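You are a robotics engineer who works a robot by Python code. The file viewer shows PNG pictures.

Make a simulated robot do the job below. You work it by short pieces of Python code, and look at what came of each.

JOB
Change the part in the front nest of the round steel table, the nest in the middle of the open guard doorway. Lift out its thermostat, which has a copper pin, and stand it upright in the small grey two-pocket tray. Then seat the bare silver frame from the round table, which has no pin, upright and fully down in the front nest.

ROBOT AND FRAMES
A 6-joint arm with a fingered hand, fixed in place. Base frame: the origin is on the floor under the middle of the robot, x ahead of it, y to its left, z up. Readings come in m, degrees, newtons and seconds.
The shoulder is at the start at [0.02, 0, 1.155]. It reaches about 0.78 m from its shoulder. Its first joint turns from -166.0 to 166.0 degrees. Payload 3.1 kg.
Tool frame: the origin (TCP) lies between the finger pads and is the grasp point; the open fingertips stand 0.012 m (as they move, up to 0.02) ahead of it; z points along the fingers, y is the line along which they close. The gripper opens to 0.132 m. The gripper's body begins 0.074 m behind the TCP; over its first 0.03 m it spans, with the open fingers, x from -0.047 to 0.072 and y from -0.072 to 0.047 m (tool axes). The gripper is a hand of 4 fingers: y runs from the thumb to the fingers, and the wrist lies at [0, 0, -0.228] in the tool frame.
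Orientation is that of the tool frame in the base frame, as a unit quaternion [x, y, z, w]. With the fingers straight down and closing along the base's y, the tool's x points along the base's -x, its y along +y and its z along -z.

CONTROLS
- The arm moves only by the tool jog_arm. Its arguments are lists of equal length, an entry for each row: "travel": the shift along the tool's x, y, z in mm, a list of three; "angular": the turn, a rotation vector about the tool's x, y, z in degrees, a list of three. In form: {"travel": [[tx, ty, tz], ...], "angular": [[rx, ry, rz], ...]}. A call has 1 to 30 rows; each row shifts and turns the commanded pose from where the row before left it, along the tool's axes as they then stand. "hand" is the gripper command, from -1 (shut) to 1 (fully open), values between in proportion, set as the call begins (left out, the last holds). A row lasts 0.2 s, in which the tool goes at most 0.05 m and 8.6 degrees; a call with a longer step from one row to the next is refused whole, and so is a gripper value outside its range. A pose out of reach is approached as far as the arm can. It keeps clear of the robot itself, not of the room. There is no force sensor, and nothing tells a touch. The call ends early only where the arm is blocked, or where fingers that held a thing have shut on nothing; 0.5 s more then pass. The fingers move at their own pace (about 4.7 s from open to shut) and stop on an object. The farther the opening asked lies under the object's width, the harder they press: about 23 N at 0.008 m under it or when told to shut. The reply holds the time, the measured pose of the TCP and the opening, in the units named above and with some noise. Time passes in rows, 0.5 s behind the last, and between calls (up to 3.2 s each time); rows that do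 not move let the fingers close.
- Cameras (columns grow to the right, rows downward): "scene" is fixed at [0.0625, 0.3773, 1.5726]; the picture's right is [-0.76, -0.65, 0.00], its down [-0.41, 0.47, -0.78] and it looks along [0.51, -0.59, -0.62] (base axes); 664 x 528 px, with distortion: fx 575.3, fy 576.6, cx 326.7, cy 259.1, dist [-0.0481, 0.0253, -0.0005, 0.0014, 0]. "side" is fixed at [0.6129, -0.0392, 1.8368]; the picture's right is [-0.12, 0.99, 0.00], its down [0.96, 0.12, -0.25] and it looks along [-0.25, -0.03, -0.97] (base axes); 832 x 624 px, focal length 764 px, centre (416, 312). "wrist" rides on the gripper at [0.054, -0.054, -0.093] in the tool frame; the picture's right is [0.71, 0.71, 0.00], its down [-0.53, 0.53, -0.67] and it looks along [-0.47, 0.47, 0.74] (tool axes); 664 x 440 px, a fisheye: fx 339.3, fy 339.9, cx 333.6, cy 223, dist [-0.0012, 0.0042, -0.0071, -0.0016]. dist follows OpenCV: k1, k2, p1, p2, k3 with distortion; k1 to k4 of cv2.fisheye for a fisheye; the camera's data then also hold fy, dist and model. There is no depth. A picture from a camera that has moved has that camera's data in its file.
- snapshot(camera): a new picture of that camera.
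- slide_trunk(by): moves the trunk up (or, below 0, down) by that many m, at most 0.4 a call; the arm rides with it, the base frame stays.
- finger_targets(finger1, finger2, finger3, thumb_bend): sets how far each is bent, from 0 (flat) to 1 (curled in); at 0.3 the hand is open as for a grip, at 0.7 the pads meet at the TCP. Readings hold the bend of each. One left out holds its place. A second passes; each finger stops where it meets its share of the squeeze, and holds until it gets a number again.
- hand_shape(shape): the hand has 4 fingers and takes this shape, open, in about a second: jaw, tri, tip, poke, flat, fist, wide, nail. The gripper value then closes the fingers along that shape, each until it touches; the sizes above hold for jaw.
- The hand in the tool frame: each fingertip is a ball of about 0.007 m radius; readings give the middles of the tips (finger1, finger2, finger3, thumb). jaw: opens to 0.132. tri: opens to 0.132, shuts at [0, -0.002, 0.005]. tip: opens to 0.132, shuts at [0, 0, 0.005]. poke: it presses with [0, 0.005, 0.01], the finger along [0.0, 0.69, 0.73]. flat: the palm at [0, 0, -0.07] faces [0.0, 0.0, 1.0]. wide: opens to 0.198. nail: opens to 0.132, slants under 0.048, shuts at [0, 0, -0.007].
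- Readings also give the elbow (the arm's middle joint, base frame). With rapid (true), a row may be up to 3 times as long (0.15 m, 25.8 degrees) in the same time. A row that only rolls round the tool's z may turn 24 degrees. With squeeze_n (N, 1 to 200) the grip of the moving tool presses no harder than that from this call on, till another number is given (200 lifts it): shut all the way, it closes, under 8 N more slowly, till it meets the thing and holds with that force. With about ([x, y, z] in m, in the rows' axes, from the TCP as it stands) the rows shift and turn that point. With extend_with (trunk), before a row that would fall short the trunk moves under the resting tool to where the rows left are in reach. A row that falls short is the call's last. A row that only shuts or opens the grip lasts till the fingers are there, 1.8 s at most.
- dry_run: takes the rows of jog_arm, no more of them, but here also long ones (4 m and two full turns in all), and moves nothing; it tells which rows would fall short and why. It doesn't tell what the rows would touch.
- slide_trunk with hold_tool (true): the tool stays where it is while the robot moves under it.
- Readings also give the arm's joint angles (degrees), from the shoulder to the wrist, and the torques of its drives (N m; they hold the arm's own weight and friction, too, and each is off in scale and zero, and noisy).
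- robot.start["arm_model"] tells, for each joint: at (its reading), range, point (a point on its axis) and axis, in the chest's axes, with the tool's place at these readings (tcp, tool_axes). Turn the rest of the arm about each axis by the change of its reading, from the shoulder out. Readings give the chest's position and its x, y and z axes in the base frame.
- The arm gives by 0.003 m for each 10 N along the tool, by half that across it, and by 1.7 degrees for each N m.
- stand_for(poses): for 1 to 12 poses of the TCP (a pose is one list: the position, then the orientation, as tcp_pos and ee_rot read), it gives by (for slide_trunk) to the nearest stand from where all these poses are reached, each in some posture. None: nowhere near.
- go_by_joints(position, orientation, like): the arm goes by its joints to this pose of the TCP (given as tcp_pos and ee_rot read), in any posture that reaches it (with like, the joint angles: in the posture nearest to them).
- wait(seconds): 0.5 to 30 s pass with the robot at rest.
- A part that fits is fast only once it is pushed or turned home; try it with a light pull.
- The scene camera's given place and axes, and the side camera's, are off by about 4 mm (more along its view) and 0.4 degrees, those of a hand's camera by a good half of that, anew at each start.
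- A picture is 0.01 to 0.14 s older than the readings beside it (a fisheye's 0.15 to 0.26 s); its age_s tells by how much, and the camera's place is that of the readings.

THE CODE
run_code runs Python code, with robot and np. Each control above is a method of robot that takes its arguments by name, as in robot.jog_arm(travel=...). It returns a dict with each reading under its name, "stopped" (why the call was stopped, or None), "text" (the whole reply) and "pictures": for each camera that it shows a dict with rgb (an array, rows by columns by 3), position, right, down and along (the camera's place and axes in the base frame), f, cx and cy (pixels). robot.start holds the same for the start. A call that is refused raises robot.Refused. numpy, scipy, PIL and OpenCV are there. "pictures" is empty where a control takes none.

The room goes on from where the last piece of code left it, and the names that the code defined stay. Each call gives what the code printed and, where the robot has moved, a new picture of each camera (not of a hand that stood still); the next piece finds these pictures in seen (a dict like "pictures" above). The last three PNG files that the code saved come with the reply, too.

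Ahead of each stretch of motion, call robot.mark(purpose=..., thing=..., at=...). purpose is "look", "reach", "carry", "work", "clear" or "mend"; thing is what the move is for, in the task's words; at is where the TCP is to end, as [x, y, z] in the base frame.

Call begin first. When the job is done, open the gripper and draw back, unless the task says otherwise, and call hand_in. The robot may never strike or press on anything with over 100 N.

Request:
begin()

```text
The code runs in /workdir/runs/start0.
clock: 0.0
tcp_pos: [0.3328, -0.2182, 1.3026]
ee_rot: [0.0, 1.0, 0.0, -0.001]
opening: 0.1318
shape: jaw
bend: [0.3, 0.3, 0.3, 0.3]
fingertips: [[0.072, -0.0002, 0.0055], [0.0, 0.0719, 0.0044], [-0.0722, 0.0003, 0.0047], [0.0, -0.0733, 0.0048]]
joint angles: [35.0, 25.4, 0.0, 40.2, 0.0, 114.4, -125.0]
joint torques: [1.04, -8.8, -0.88, -3.16, 0.06, 0.03, -0.03]
elbow: [0.1423, -0.0863, 1.3884]
trunk travel left (down, up): [-0.28, 0.106]
chest position: [0.0014, 0.0002, 1.1538]
chest axes: [[1.0, -0.0002, -0.0009], [0.0002, 1.0, -0.0002], [0.0009, 0.0002, 1.0]]
at 0 s; pictures: scene, wrist, side
```

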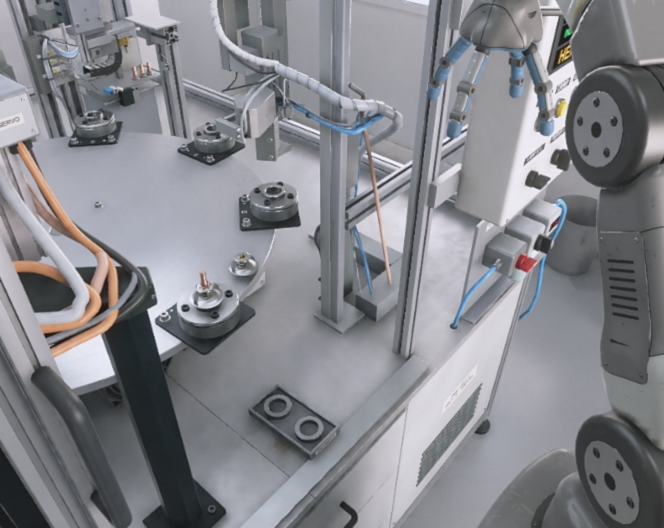

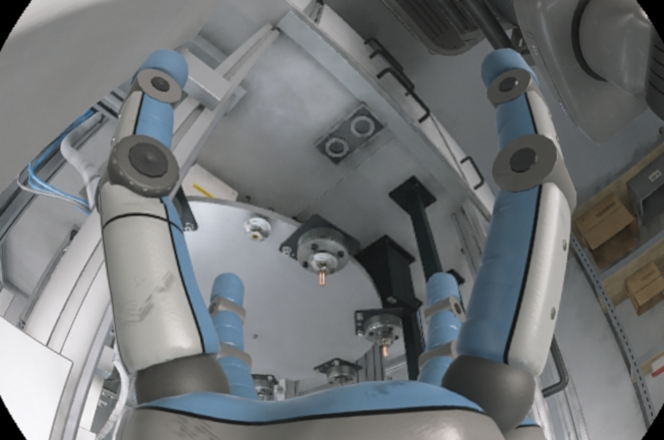

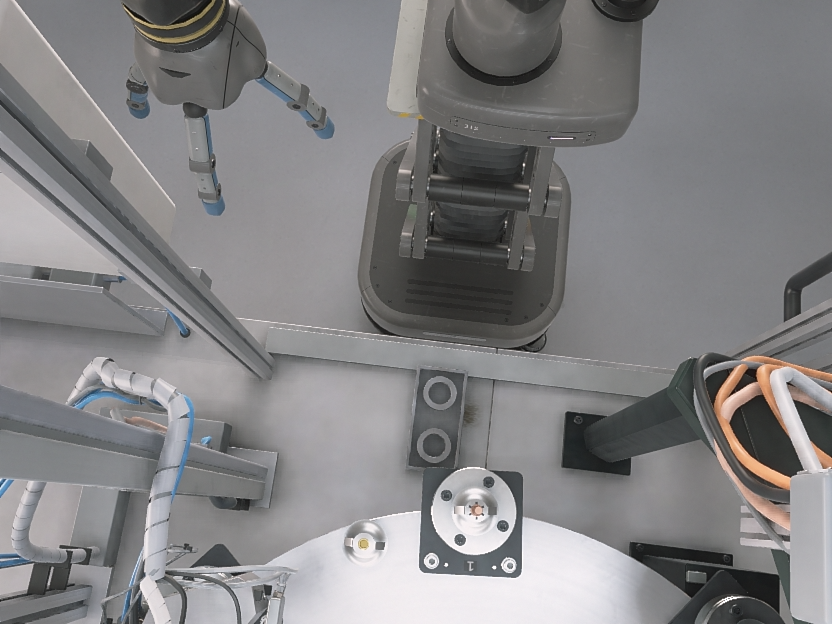

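```python
import cv2, json
from PIL import Image
s=robot.start
print(s.keys())
for k,v in s.items():
    if k not in('pictures','text'): print(k,v)
for c,p in s['pictures'].items():
    print(c,{k:(v if k!='rgb' else v.shape) for k,v in p.items()})
def crop(p,x0,y0,x1,y1,sc,name,grid=None):
    im=p['rgb'] if isinstance(p,dict) else p
    c=cv2.resize(np.asarray(im)[y0:y1,x0:x1],None,fx=sc,fy=sc,interpolation=cv2.INTER_CUBIC)
    Image.fromarray(c).save(name)
    return c
P=s['pictures']
crop(P['side'],330,350,550,590,4,'a.png')
crop(P['scene'],140,230,290,370,6,'b.png')
crop(P['wrist'],220,90,400,300,5,'c.png')
```

```text
dict_keys(['stopped', 'text', 'clock', 'tcp_pos', 'ee_rot', 'opening', 'shape', 'bend', 'fingertips', 'joint angles', 'joint torques', 'elbow', 'trunk travel left (down, up)', 'chest position', 'chest axes', 'pictures', 'arm_model'])
stopped None
clock 0.0
tcp_pos [0.3328, -0.2182, 1.3026]
ee_rot [0.0, 1.0, 0.0, -0.001]
opening 0.1318
shape jaw
bend [0.3, 0.3, 0.3, 0.3]
fingertips [[0.072, -0.0002, 0.0055], [0.0, 0.0719, 0.0044], [-0.0722, 0.0003, 0.0047], [0.0, -0.0733, 0.0048]]
joint angles [35.0, 25.4, 0.0, 40.2, 0.0, 114.4, -125.0]
joint torques [1.04, -8.8, -0.88, -3.16, 0.06, 0.03, -0.03]
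elbow [0.1423, -0.0863, 1.3884]
trunk travel left (down, up) [-0.28, 0.106]
chest position [0.0014, 0.0002, 1.1538]
chest axes [[1.0, -0.0002, -0.0009], [0.0002, 1.0, -0.0002], [0.0009, 0.0002, 1.0]]
arm_model {'at': [34.98, 25.37, 0.0, 40.22, 0.0, 114.41, -124.97], 'range': [[-164.0, 164.0], [-84.0, 118.0], [0.0, 0.0], [2.0, 147.0], [-164.0, 164.0], [-115.0, 115.0], [-172.0, 172.0]], 'point': [[0.0191, -0.0002, -0.1504], [0.0189, -0.0002, 0.0007], [0.0478, -0.0204, 0.0752], [0.14, -0.0851, 0.2346], [0.1932, -0.1223, 0.301], [0.3302, -0.2183, 0.3771], [0.3303, -0.2183, 0.3071]], 'axis': [[0.0009, 0.0002, -1.0], [0.5733, 0.8194, 0.0007], [0.0, 0.0, 0.0], [0.5733, 0.8194, 0.0007], [0.7458, -0.5221, 0.4138], [0.5733, 0.8194, 0.0006], [0.0009, 0.0001, -1.0]], 'slides': [False, False, False, False, False, False, False], 'tcp': [0.3304, -0.2183, 0.1492], 'tool_axes': [[-1.0, 0.0001, -0.0009], [0.0001, 1.0, 0.0001], [0.0009, 0.0001, -1.0]]}
scene {'position': array([0.0625, 0.3773, 1.5726]), 'right': array([-0.7565, -0.6539,  0.    ]), 'down': array([-0.406 ,  0.4697, -0.784 ]), 'along': array([ 0.5127, -0.5931, -0.6208]), 'f': 575.3, 'cx': 326.7, 'cy': 259.1, 'fy': 576.6, 'dist': array([-0.0481,  0.0253, -0.0005,  0.0014,  0.    ]), 'model': 'radial', 'age_s': 0.088, 'rgb': (528, 664, 3)}
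wrist {'position': array([ 0.2798, -0.272 ,  1.3936]), 'right': array([-7.072e-01,  7.070e-01,  4.000e-04]), 'down': array([0.5267, 0.5264, 0.6675]), 'along': array([ 0.4717,  0.4723, -0.7447]), 'f': 339.3, 'cx': 333.6, 'cy': 223.0, 'fy': 339.9, 'dist': array([-0.0012,  0.0042, -0.0071, -0.0016]), 'model': 'fisheye', 'age_s': 0.175, 'rgb': (440, 664, 3)}
side {'position': array([ 0.6129, -0.0392,  1.8368]), 'right': array([-0.1222,  0.9925,  0.    ]), 'down': array([ 0.9606,  0.1183, -0.2516]), 'along': array([-0.2497, -0.0308, -0.9678]), 'f': 763.8, 'cx': 416.0, 'cy': 312.0, 'age_s': 0.095, 'rgb': (624, 832, 3)}
at 0 s; pictures: a.png, b.png, c.png
```

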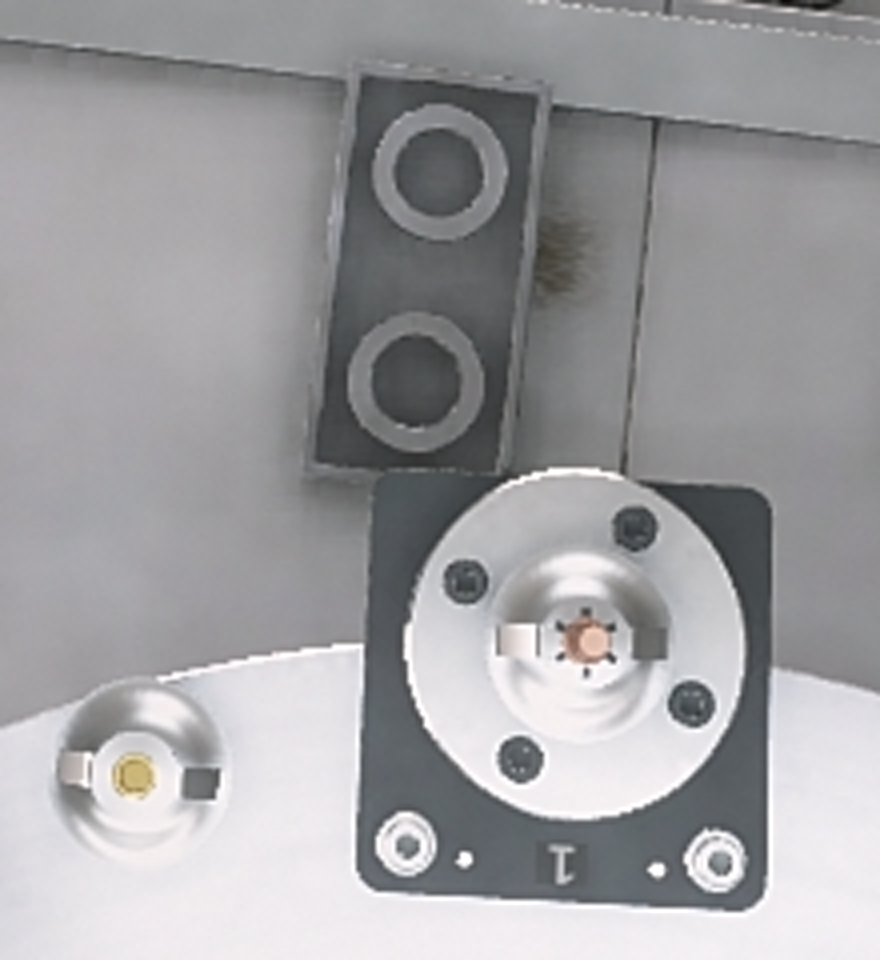

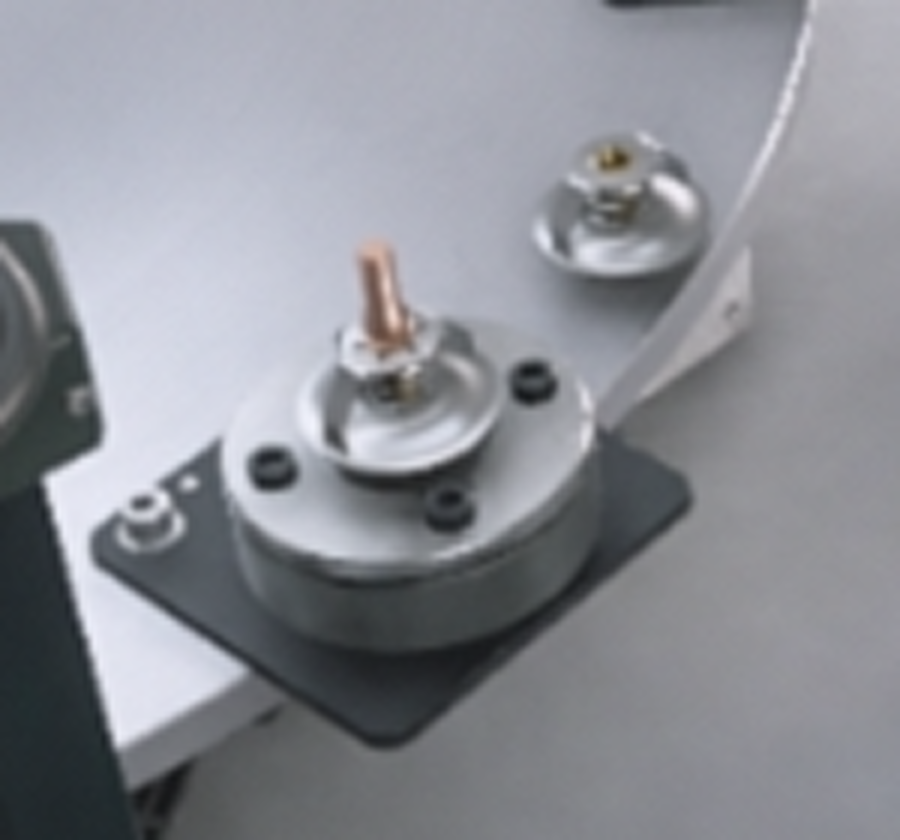

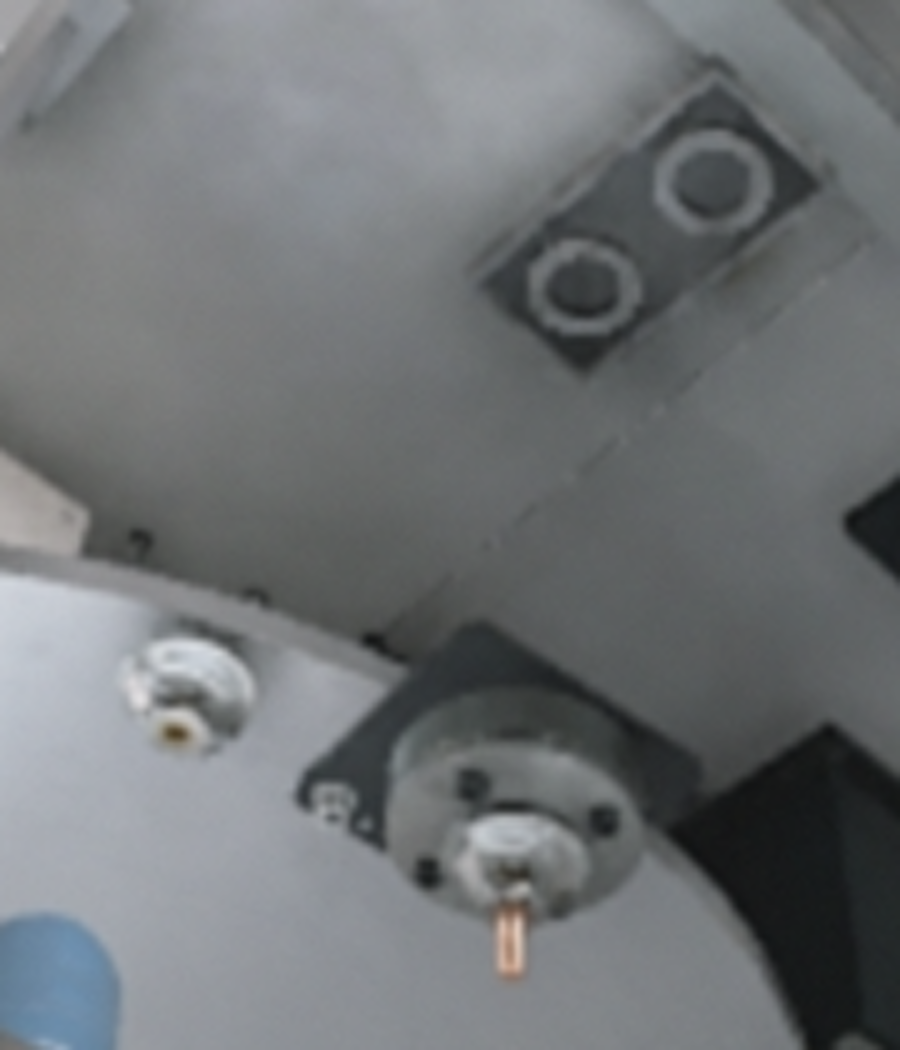

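```python
from scipy.spatial.transform import Rotation as Rot
from scipy.optimize import least_squares
def K(p): return np.array([[p['f'],0,p['cx']],[0,p.get('fy',p['f']),p['cy']],[0,0,1.]])
def Rm(p): return np.array([p['right'],p['down'],p['along']],float)
def ray(p,uv):
    pt=np.array(uv,float).reshape(1,1,2)
    if p.get('model')=='fisheye': n=cv2.fisheye.undistortPoints(pt,K(p),np.array(p['dist'],float)).ravel()
    elif 'dist' in p: n=cv2.undistortPoints(pt,K(p),np.array(p['dist'],float)).ravel()
    else: n=np.array([(uv[0]-p['cx'])/p['f'],(uv[1]-p['cy'])/p['f']])
    d=Rm(p).T@np.array([n[0],n[1],1]); return np.array(p['position'],float),d/np.linalg.norm(d)
def proj(p,X):
    X=np.atleast_2d(np.array(X,float)); c=(X-p['position'])@Rm(p).T
    z=np.zeros(3)
    if p.get('model')=='fisheye': u=cv2.fisheye.projectPoints(c.reshape(-1,1,3),z,z,K(p),np.array(p['dist'],float))[0]
    else: u=cv2.projectPoints(c.reshape(-1,1,3),z,z,K(p),np.array(p.get('dist',np.zeros(5)),float))[0]
    return u.reshape(-1,2)
def tri(obs):
    A=np.zeros((3,3));b=np.zeros(3)
    rs=[ray(p,uv) for p,uv in obs]
    for o,d in rs:
        M=np.eye(3)-np.outer(d,d);A+=M;b+=M@o
    X=np.linalg.solve(A,b)
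    return X,[round(1000*np.linalg.norm(np.cross(X-o,d)),1) for o,d in rs]
def onz(p,uv,z):
    o,d=ray(p,uv); return o+d*(z-o[2])/d[2]
def cs(x,y,x0,y0,sc): return (x0+(x+.5)/sc-.5,y0+(y+.5)/sc-.5)
sd=lambda x,y:(P['side'],cs(x,y,330,350,4))
sn=lambda x,y:(P['scene'],cs(x,y,140,230,6))
wr=lambda x,y:(P['wrist'],cs(x,y,220,90,5))
np.set_printoptions(precision=4,suppress=True)
pts={'pintop':[sd(594,639),sn(374,251),wr(511,970)],
'frametop':[sd(132,775),sn(612,160),wr(175,733)],
'boltA':[sd(465,581),sn(533,376),wr(472,786)],
'boltB':[sd(635,527),sn(450,503),wr(604,822)],
'boltC':[sd(691,703),sn(272,463)],
'boltD':[sd(520,759),wr(429,874)],
'ring1':[sd(440,171),(P['scene'],(309,428)),wr(713,183)],
'ring2':[sd(416,381),(P['scene'],(277.5,405)),wr(583,288)],
'sbolt':[sd(719,861),sn(146,503)],
'sbolt2':[sd(407,846),wr(333,808)],
}
for k,v in pts.items(): print(k,*tri(v))
crop(P['scene'],235,370,355,470,8,'a.png')
crop(P['scene'],215,235,275,295,14,'b.png')
crop(P['scene'],170,260,250,340,12,'c.png')
```

```text
pintop [0.6029 0.0216 1.0557] [np.float64(1.4), np.float64(1.5), np.float64(2.3)]
frametop [ 0.6518 -0.0908  0.9916] [np.float64(1.5), np.float64(1.1), np.float64(2.3)]
boltA [ 0.5911 -0.0097  1.0022] [np.float64(1.9), np.float64(1.6), np.float64(2.7)]
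boltB [0.5718 0.0336 1.0025] [np.float64(1.8), np.float64(1.4), np.float64(2.4)]
boltC [0.6163 0.0521 1.003 ] [np.float64(0.8), np.float64(0.8)]
boltD [0.6355 0.0112 0.9988] [np.float64(1.6), np.float64(1.6)]
ring1 [ 0.449  -0.0258  0.7809] [np.float64(2.0), np.float64(1.1), np.float64(2.8)]
ring2 [ 0.5213 -0.0261  0.7775] [np.float64(2.1), np.float64(1.6), np.float64(3.1)]
sbolt [0.6561 0.0663 0.9749] [np.float64(1.0), np.float64(1.0)]
sbolt2 [ 0.6627 -0.0148  0.9662] [np.float64(1.7), np.float64(1.7)]
at 0 s; pictures: a.png, b.png, c.png
```

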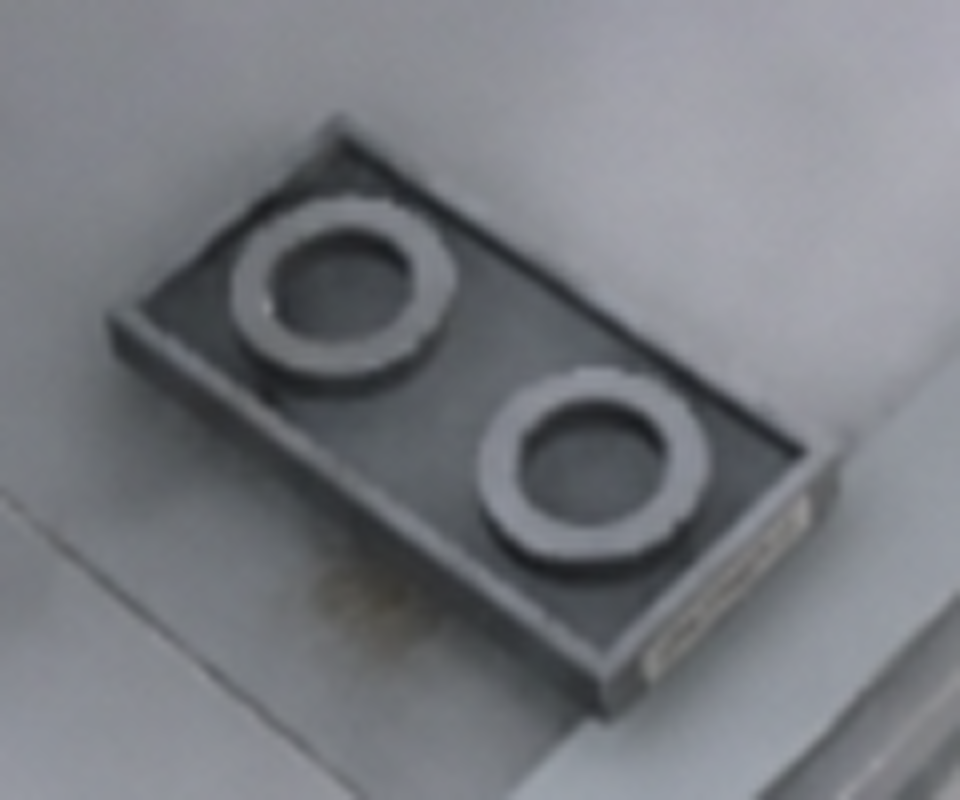

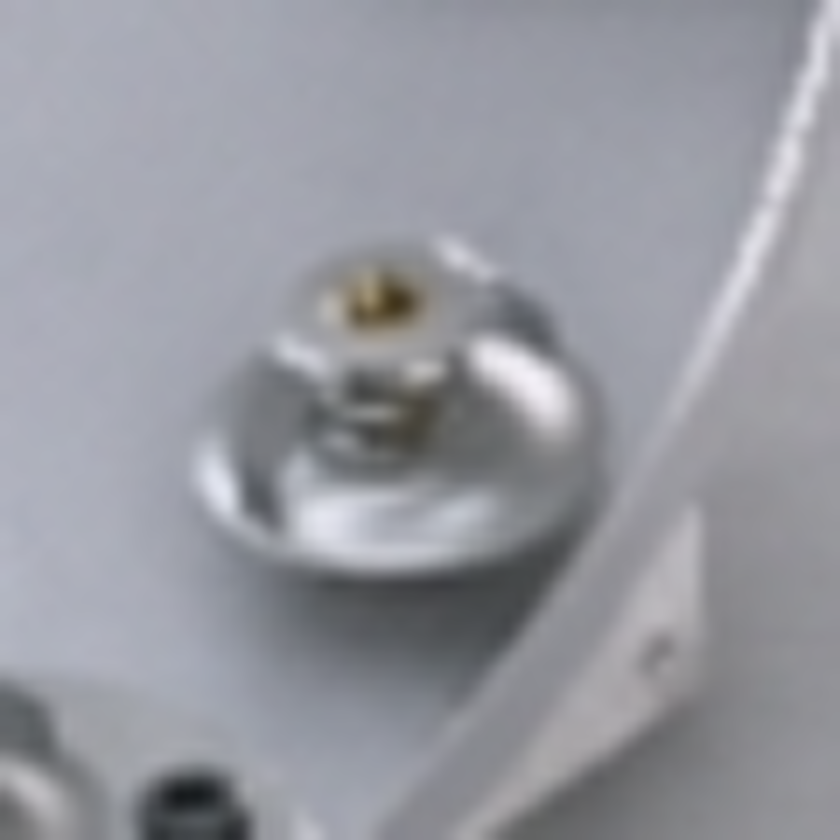

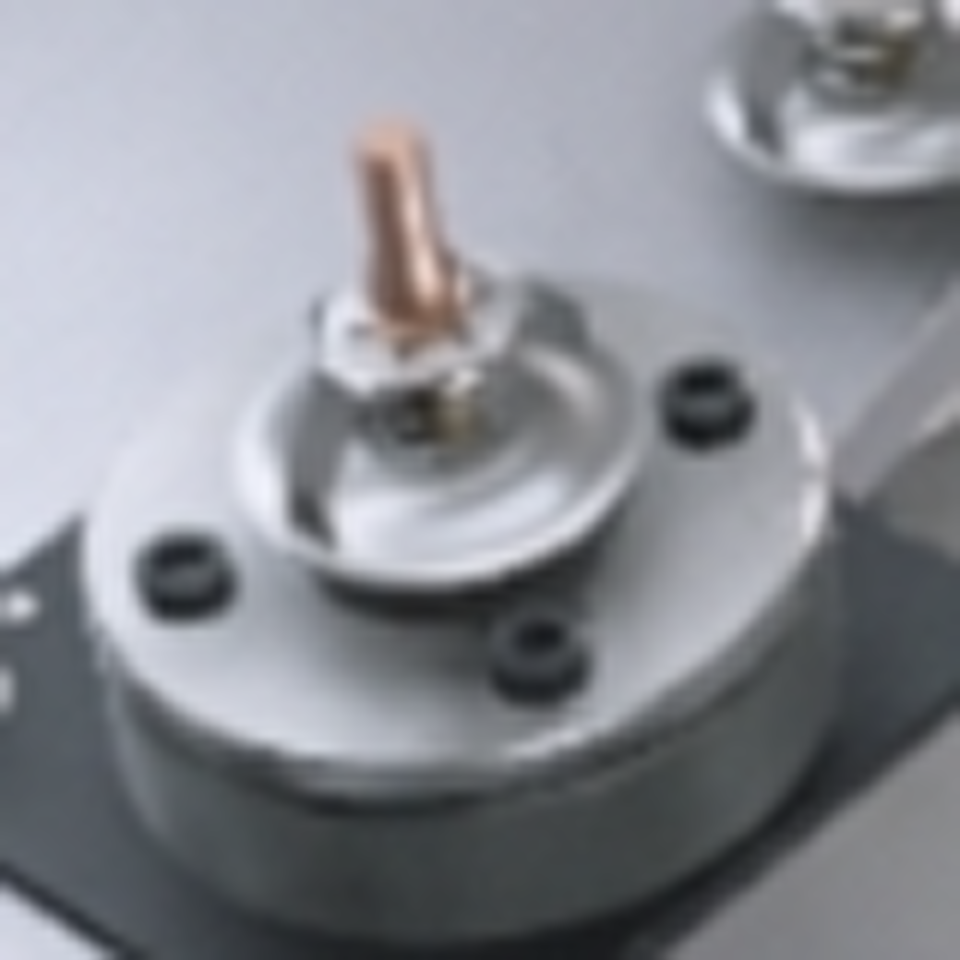

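```python
def avg(cam,n=5):
    ps=[robot.snapshot(camera=cam)['pictures'][cam] for _ in range(n)]
    q=dict(ps[-1]); q['rgb']=np.mean([np.asarray(p['rgb'],float) for p in ps],0).round().astype(np.uint8)
    for k in('position','right','down','along'): q[k]=np.mean([p[k] for p in ps],0)
    return q
A0={c:avg(c) for c in('scene','side','wrist')}
print({k:v for k,v in A0['wrist'].items() if k!='rgb'})
crop(A0['scene'],50,90,320,250,4,'a.png')
crop(A0['wrist'],220,190,420,410,5,'b.png')
crop(A0['scene'],0,0,664,528,2,'c.png')
```

```text
{'position': array([ 0.2798, -0.272 ,  1.3936]), 'right': array([-0.7072,  0.707 ,  0.0004]), 'down': array([0.5267, 0.5264, 0.6675]), 'along': array([ 0.4717,  0.4723, -0.7447]), 'f': 339.3, 'cx': 333.6, 'cy': 223.0, 'fy': 339.9, 'dist': array([-0.0012,  0.0042, -0.0071, -0.0016]), 'model': 'fisheye', 'age_s': 0.175}
at 0 s; pictures: a.png, b.png, c.png
```

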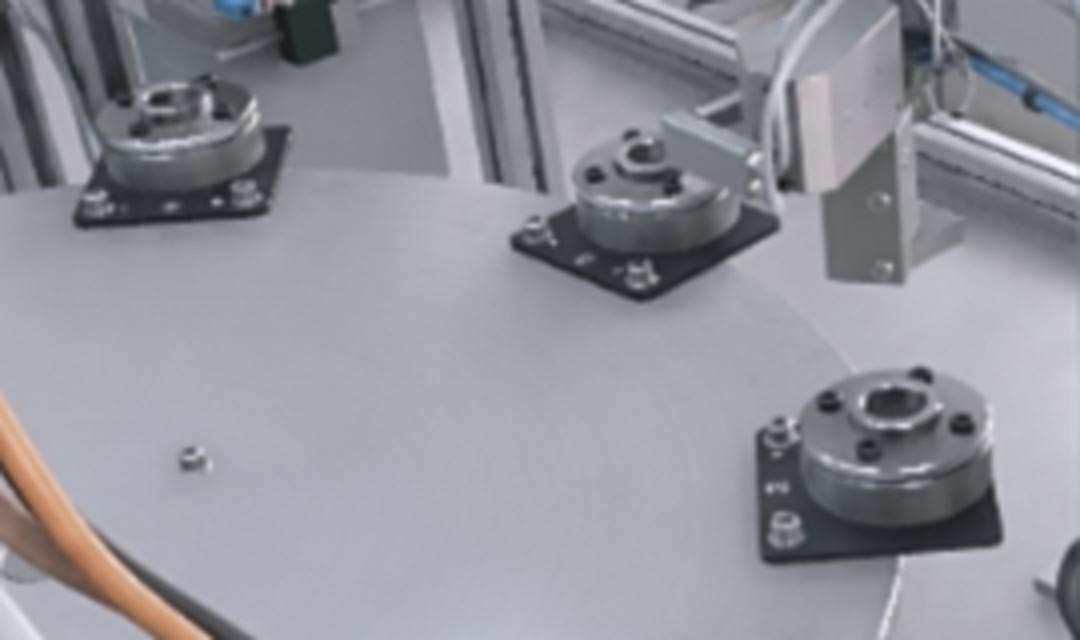

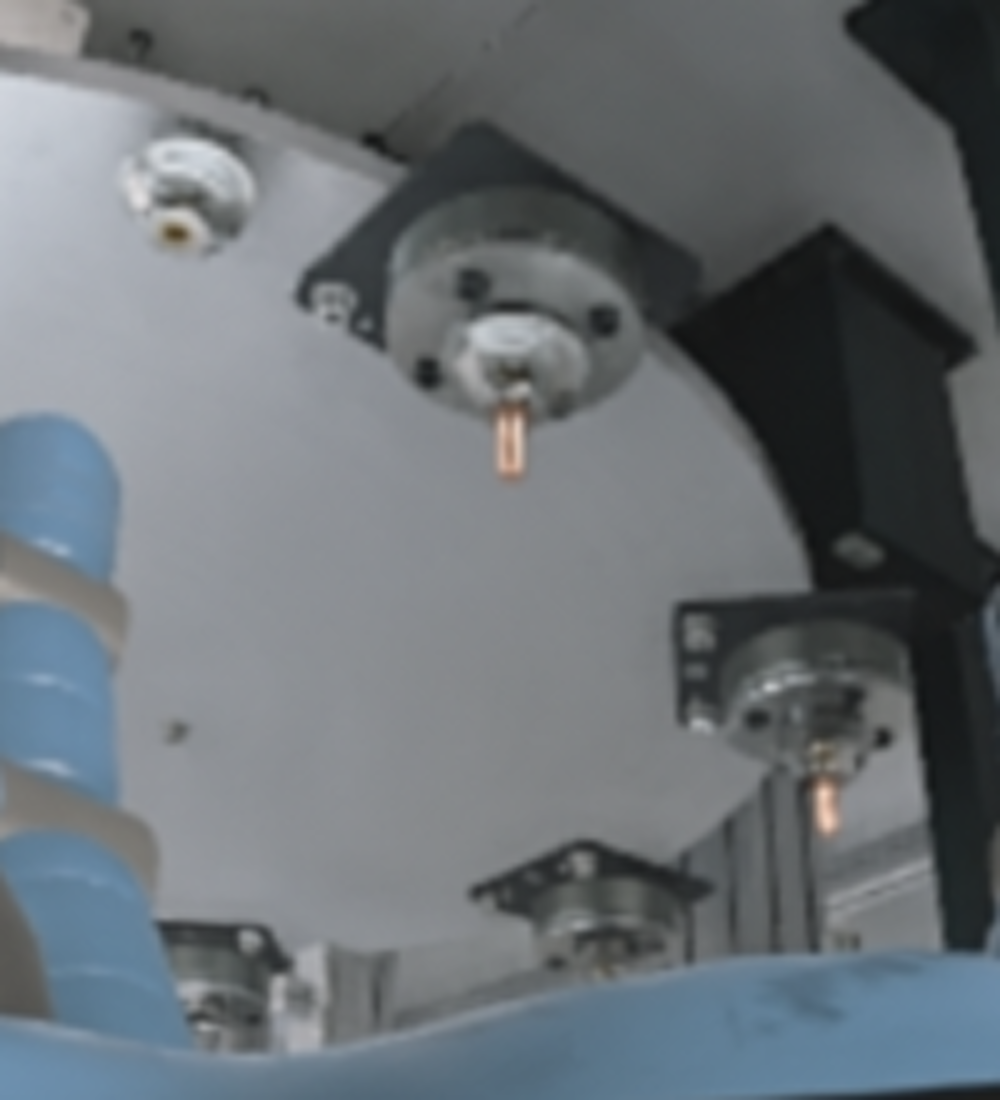

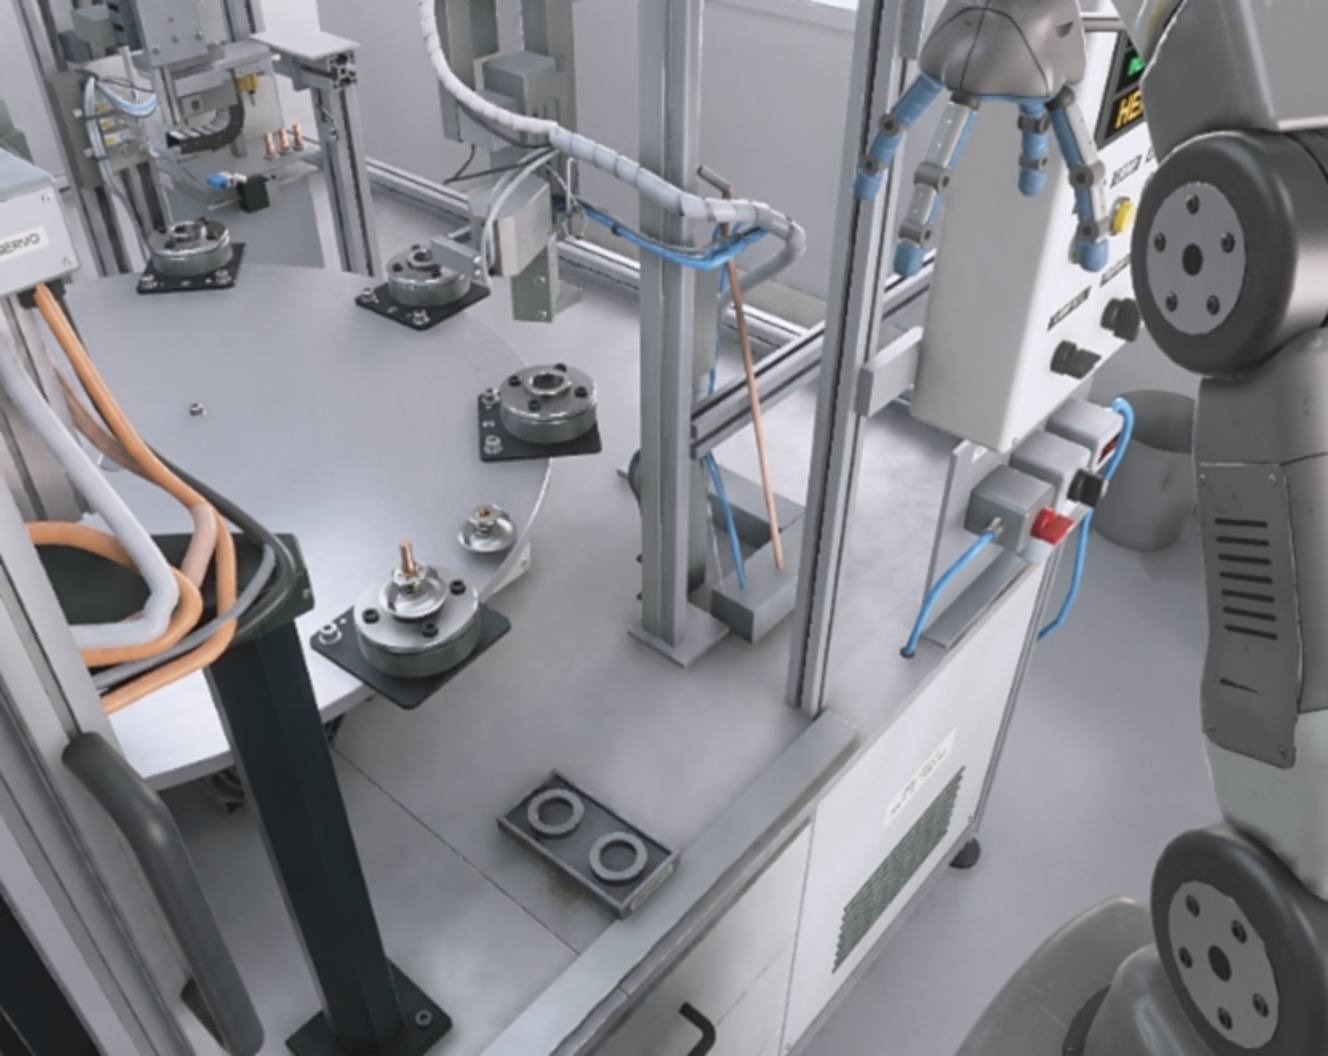

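```python
S,C,W=P['side'],P['scene'],P['wrist']
print('tray corner', tri([sd(305,470),(C,cs(337,118,235,370,8))]), tri([sd(551,85),(C,cs(603,680,235,370,8))]))
print('black base bolt',tri([(S,(579,420)),(C,(211.5,509))]))
for uv in[(393,350),(408,359),(414,354)]: print('door post',onz(C,uv,0.765))
for uv in[(273,365),(268,380)]: print('door post s',onz(S,uv,0.765))
for uv in[(265,465),(262,500)]: print('2nd post',onz(S,uv,0.77))
print('black top corner',tri([(S,(692,358)),(C,(148,268))]))
print('hose',tri([(S,(182,405)),(C,(345,103))]))
for uv in[(372,472),(772,488),(357,890),(768,910)]: print('plate',onz(*sd(*uv),0.965))
print('plate corner',tri([sd(768,492),sn(385,742),wr(703,770)]),tri([sd(375,475),sn(692,490),wr(477,622)]))
for uv in[(440,340),(440,372)]: print('sill',onz(S,uv,0.77))
def Rt(tilt,yaw=0):
    return Rot.from_euler('z',yaw,degrees=True)*Rot.from_euler('y',-tilt,degrees=True)*Rot.from_quat([0,1,0,0])
print(Rt(15).as_matrix())
cmd=[np.array(s['tcp_pos']),Rot.from_quat(s['ee_rot'])]
def rows(poses,st=None):
    p,R=st or cmd; T=[];A=[]
    for q,Q in poses:
        T.append((R.inv().apply(np.array(q)-p)*1000).tolist()); A.append((R.inv()*Q).as_rotvec(degrees=True).tolist()); p,R=np.array(q),Q
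    return dict(travel=T,angular=A)
for t in(13,15,17,19):
    r=robot.dry_run(**rows([([0.40,-0.03,1.22],Rt(8)),([0.57,0.021,1.11],Rt(t)),([0.603,0.021,1.043],Rt(t)),([0.603,0.021,1.075],Rt(t))])); print(t,r['text'])
for t in(25,27,29,31):
    r=robot.dry_run(**rows([([0.40,-0.03,1.22],Rt(8)),([0.652,-0.091,0.973],Rt(t,-8)),([0.652,-0.091,1.03],Rt(t,-8))])); print(t,r['text'])
```

```text
tray corner (array([ 0.5575, -0.0602,  0.7737]), [np.float64(0.3), np.float64(0.3)]) (array([0.4161, 0.0088, 0.781 ]), [np.float64(0.3), np.float64(0.3)])
black base bolt (array([0.4648, 0.1685, 0.7789]), [np.float64(0.9), np.float64(0.9)])
door post [ 0.4544 -0.2673  0.765 ]
door post [ 0.42   -0.2672  0.765 ]
door post [ 0.4186 -0.2848  0.765 ]
door post s [ 0.4387 -0.2659  0.765 ]
door post s [ 0.4608 -0.2693  0.765 ]
2nd post [ 0.5782 -0.2522  0.77  ]
2nd post [ 0.6247 -0.2483  0.77  ]
black top corner (array([0.4669, 0.1689, 1.2276]), [np.float64(0.6), np.float64(0.6)])
hose (array([ 0.5553, -0.2321,  1.237 ]), [np.float64(0.5), np.float64(0.5)])
plate [ 0.5658 -0.0376  0.965 ]
plate [0.5565 0.074  0.965 ]
plate [ 0.6766 -0.0283  0.965 ]
plate [0.6681 0.0827 0.965 ]
plate corner (array([0.5568, 0.0724, 0.9619]), [np.float64(1.2), np.float64(1.5), np.float64(1.9)]) (array([ 0.5645, -0.0355,  0.9618]), [np.float64(2.2), np.float64(1.4), np.float64(3.4)])
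sill [ 0.3745 -0.034   0.77  ]
sill [ 0.4205 -0.0287  0.77  ]
[[-0.9659  0.      0.2588]
 [ 0.      1.      0.    ]
 [-0.2588  0.     -0.9659]]
13 every row is in reach
fingertips at the last pose, as now bent (base frame): [[0.533, 0.021, 1.055], [0.603, 0.093, 1.071], [0.674, 0.021, 1.087], [0.603, -0.052, 1.071]]
15 every row is in reach
fingertips at the last pose, as now bent (base frame): [[0.534, 0.021, 1.052], [0.604, 0.093, 1.071], [0.673, 0.021, 1.09], [0.604, -0.052, 1.071]]
17 every row is in reach
fingertips at the last pose, as now bent (base frame): [[0.535, 0.021, 1.05], [0.604, 0.093, 1.071], [0.673, 0.021, 1.092], [0.604, -0.052, 1.071]]
19 every row is in reach
fingertips at the last pose, as now bent (base frame): [[0.536, 0.021, 1.047], [0.604, 0.093, 1.071], [0.672, 0.021, 1.095], [0.604, -0.052, 1.071]]
25 every row is in reach
fingertips at the last pose, as now bent (base frame): [[0.589, -0.082, 0.996], [0.664, -0.02, 1.026], [0.718, -0.1, 1.057], [0.643, -0.163, 1.026]]
27 every row is in reach
fingertips at the last pose, as now bent (base frame): [[0.59, -0.082, 0.994], [0.664, -0.02, 1.026], [0.717, -0.1, 1.059], [0.644, -0.163, 1.026]]
29 every row is in reach
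fingertips at the last pose, as now bent (base frame): [[0.591, -0.082, 0.991], [0.664, -0.02, 1.026], [0.716, -0.1, 1.062], [0.644, -0.163, 1.026]]
31 every row is in reach
fingertips at the last pose, as now bent (base frame): [[0.593, -0.083, 0.989], [0.664, -0.02, 1.027], [0.715, -0.1, 1.064], [0.644, -0.164, 1.027]]
at 0 s; pictures: scene, wrist, side
```

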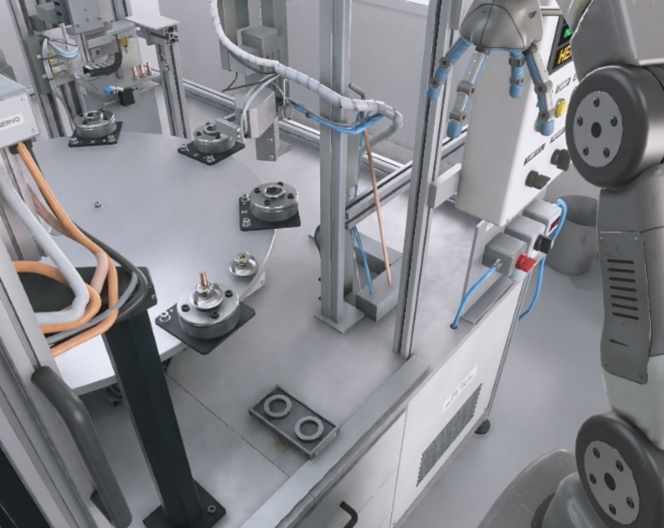

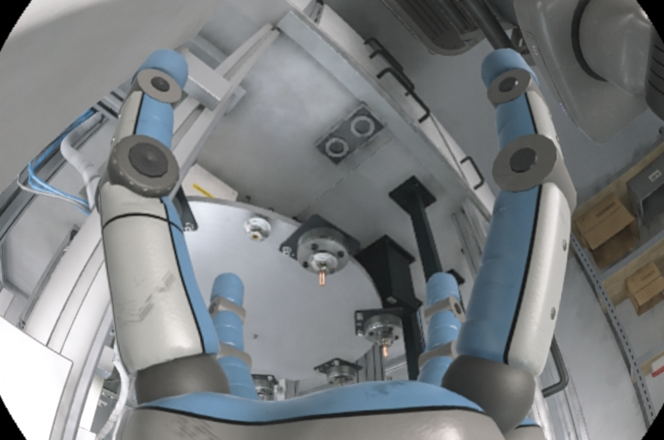

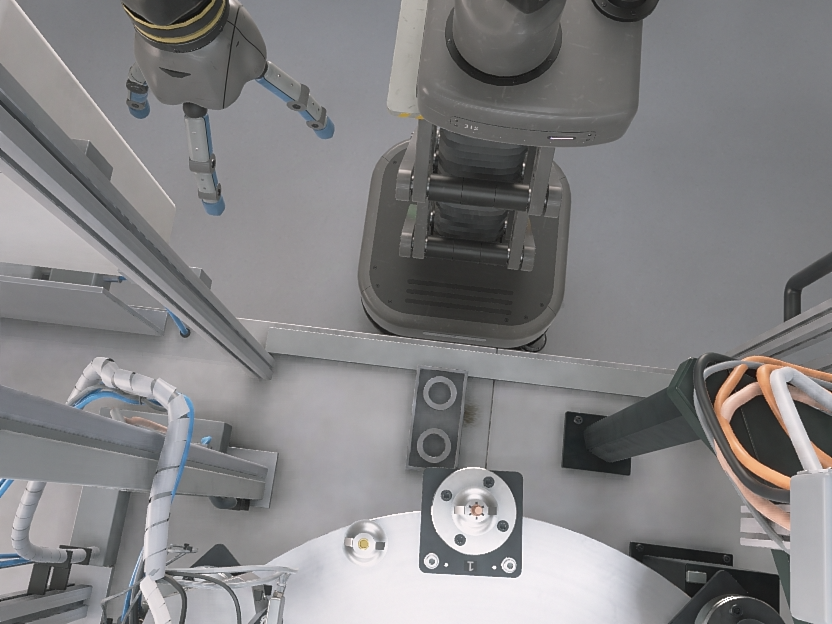

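```python
from scipy.spatial.transform import Slerp
from math import comb
def bez(ctrl,Q,step=0.035,astep=6,nmin=2,rspan=(0,1),st=None):
    p,R=st or cmd
    c=np.array([p]+[np.array(x,float) for x in ctrl]); n=len(c)-1
    t=np.linspace(0,1,400); B=sum(comb(n,i)*((1-t)**(n-i)*t**i)[:,None]*c[i] for i in range(n+1))
    L=np.r_[0,np.cumsum(np.linalg.norm(np.diff(B,axis=0),axis=1))]+t*1e-9
    ang=np.degrees((R.inv()*Q).magnitude())/(rspan[1]-rspan[0])
    N=max(nmin,int(np.ceil(1.5*max(L[-1]/step,ang/astep))))
    sl=Slerp([0,1],Rot.concatenate([R,Q])); out=[]
    for k in range(1,N+1):
        u=k/N; u=u*u*(3-2*u)
        out.append((np.array([np.interp(u*L[-1],L,B[:,j]) for j in range(3)]),sl(float(np.clip((u-rspan[0])/(rspan[1]-rspan[0]),0,1)))))
    return out
def show(r):
    for k in('stopped','clock','tcp_pos','ee_rot','opening','bend','fingertips','joint angles','joint torques','chest position'): print(k,r.get(k))
    print('cmd',cmd[0],'err mm',(np.array(r['tcp_pos'])-cmd[0])*1000,'rot err',(Rot.from_quat(r['ee_rot'])*cmd[1].inv()).as_rotvec(degrees=True))
def go(poses,**kw):
    global last
    r=robot.jog_arm(**rows(poses),**kw); cmd[0],cmd[1]=np.array(poses[-1][0],float),poses[-1][1]; last=r; show(r); return r
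hv=lambda w: w/0.132*2-1
pre=[0.590,0.021,1.100]
path=bez([[0.36,-0.10,1.28],[0.55,0.021,1.22],pre],Rt(15),step=0.045)
d=robot.dry_run(**rows(path)); print(len(path),d['text'])
if 'every row is in reach' in d['text']:
    robot.mark(purpose='reach',thing='thermostat with the copper pin',at=[0.603,0.021,1.046])
    r=robot.hand_shape(shape='tip'); show(r)
    r=go(path,hand=hv(0.036))
```

```text
15 every row is in reach
fingertips at the last pose, as now bent (base frame): [[0.521, 0.021, 1.077], [0.59, 0.093, 1.096], [0.66, 0.021, 1.115], [0.59, -0.052, 1.096]]
stopped None
clock 0.9
tcp_pos [0.3326, -0.2178, 1.3026]
ee_rot [0.0, 1.0, 0.0, -0.001]
opening 0.1319
bend [0.08, 0.3, 0.08, 0.23]
fingertips [[0.094, -0.0002, -0.0077], [0.0, 0.0719, 0.0044], [-0.094, -0.0001, -0.0077], [0.0, -0.0733, 0.0048]]
joint angles [34.9, 25.3, 0.0, 40.4, 0.0, 114.4, -124.9]
joint torques [0.92, -9.04, -1.05, -3.19, 0.08, 0.04, -0.06]
chest position [0.0014, 0.0002, 1.1538]
cmd [ 0.3328 -0.2182  1.3026] err mm [-0.2  0.4  0. ] rot err [0. 0. 0.]
stopped None
clock 4.9
tcp_pos [0.5901, 0.0205, 1.1014]
ee_rot [0.0, 0.991, -0.002, 0.13]
opening 0.0359
bend [0.06, 0.59, 0.06, 0.59]
fingertips [[0.0956, -0.0002, -0.0091], [-0.0001, 0.0251, 0.0051], [-0.0964, 0.0003, -0.0093], [0.0001, -0.0242, 0.0048]]
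joint angles [-2.2, 52.1, 0.0, 39.5, -0.6, 73.3, -87.6]
joint torques [1.23, -12.97, -1.21, -3.67, 0.08, -0.16, -0.08]
chest position [0.0019, 0.0011, 1.1534]
cmd [0.59  0.021 1.1  ] err mm [ 0.1 -0.5  1.4] rot err [-0.2273  0.0532 -0.0299]
at 5 s; pictures: scene, wrist, side
```

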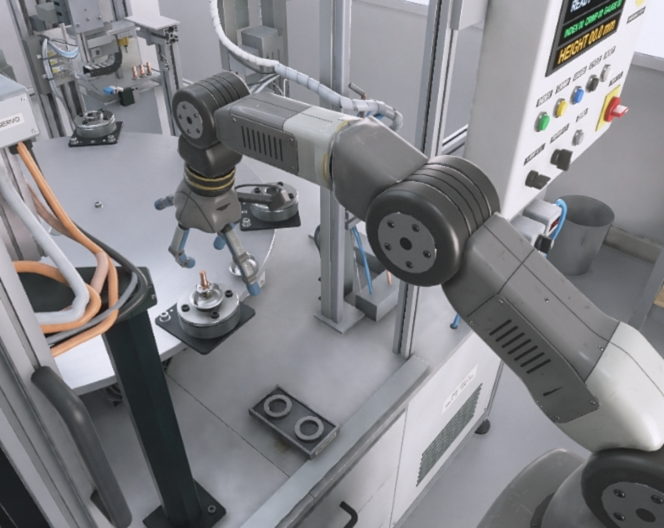

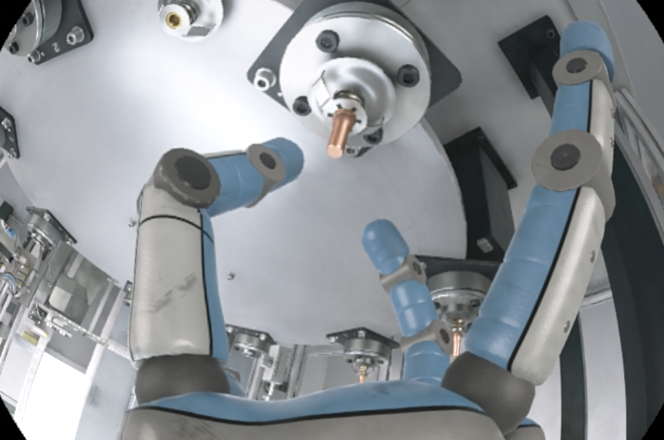

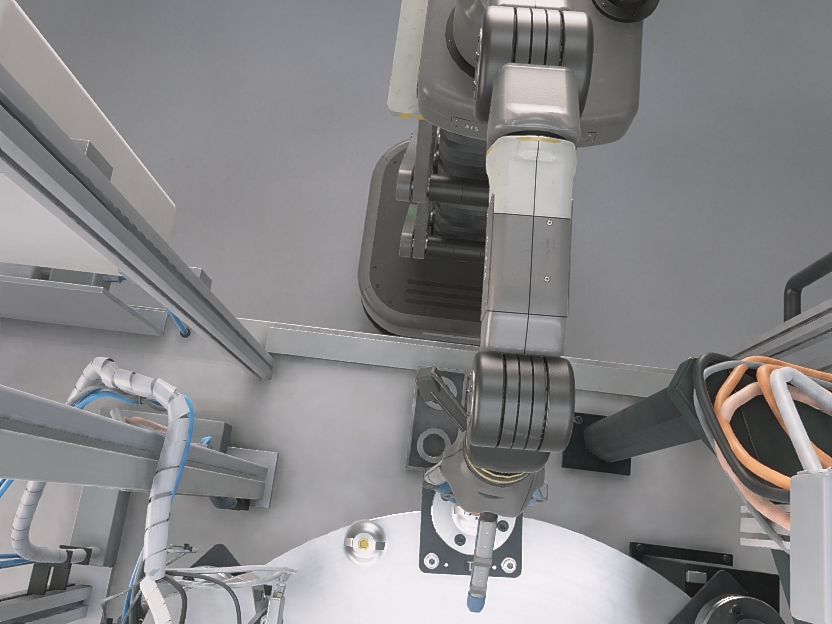

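```python
V1=dict(seen); r1=last
print({k:v for k,v in V1['wrist'].items() if k!='rgb'})
def over(p,box,sc,name,pts=(),curves=()):
    x0,y0,x1,y1=box
    c=cv2.resize(np.asarray(p['rgb'])[y0:y1,x0:x1],None,fx=sc,fy=sc,interpolation=cv2.INTER_CUBIC).copy()
    f=lambda X:((proj(p,X)-[x0,y0]+.5)*sc-.5)
    for X in pts:
        u=f(X)[0]; cv2.drawMarker(c,(int(round(u[0])),int(round(u[1]))),(255,0,0),cv2.MARKER_CROSS,12,1)
    cols=[(0,255,0),(255,0,255),(255,255,0),(0,255,255),(255,128,0)]
    for i,cv in enumerate(curves):
        cv2.polylines(c,[np.round(f(cv)).astype(np.int32)],False,cols[i%5],1,cv2.LINE_AA)
    Image.fromarray(c).save(name)
def circ(c,r,n=60):
    t=np.linspace(0,2*np.pi,n); return np.array(c)+r*np.c_[np.cos(t),np.sin(t),0*t]
def tips(r): return np.array(r['tcp_pos'])+Rot.from_quat(r['ee_rot']).apply(r['fingertips'])
over(V1['wrist'],(240,0,470,190),5,'a.png',[tri(v)[0] for v in pts.values()]+list(tips(r1)))
over(V1['wrist'],(145,0,235,60),10,'b.png')
over(V1['scene'],(140,170,290,350),6,'c.png',list(tips(r1)))
```

```text
{'position': array([ 0.5136, -0.0323,  1.177 ]), 'right': array([-0.6834,  0.7062, -0.1851]), 'down': array([0.3338, 0.5279, 0.781 ]), 'along': array([ 0.6492,  0.4719, -0.5965]), 'f': 339.3, 'cx': 333.6, 'cy': 223.0, 'fy': 339.9, 'dist': array([-0.0012,  0.0042, -0.0071, -0.0016]), 'model': 'fisheye', 'age_s': 0.168}
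at 5 s; pictures: a.png, b.png, c.png
```

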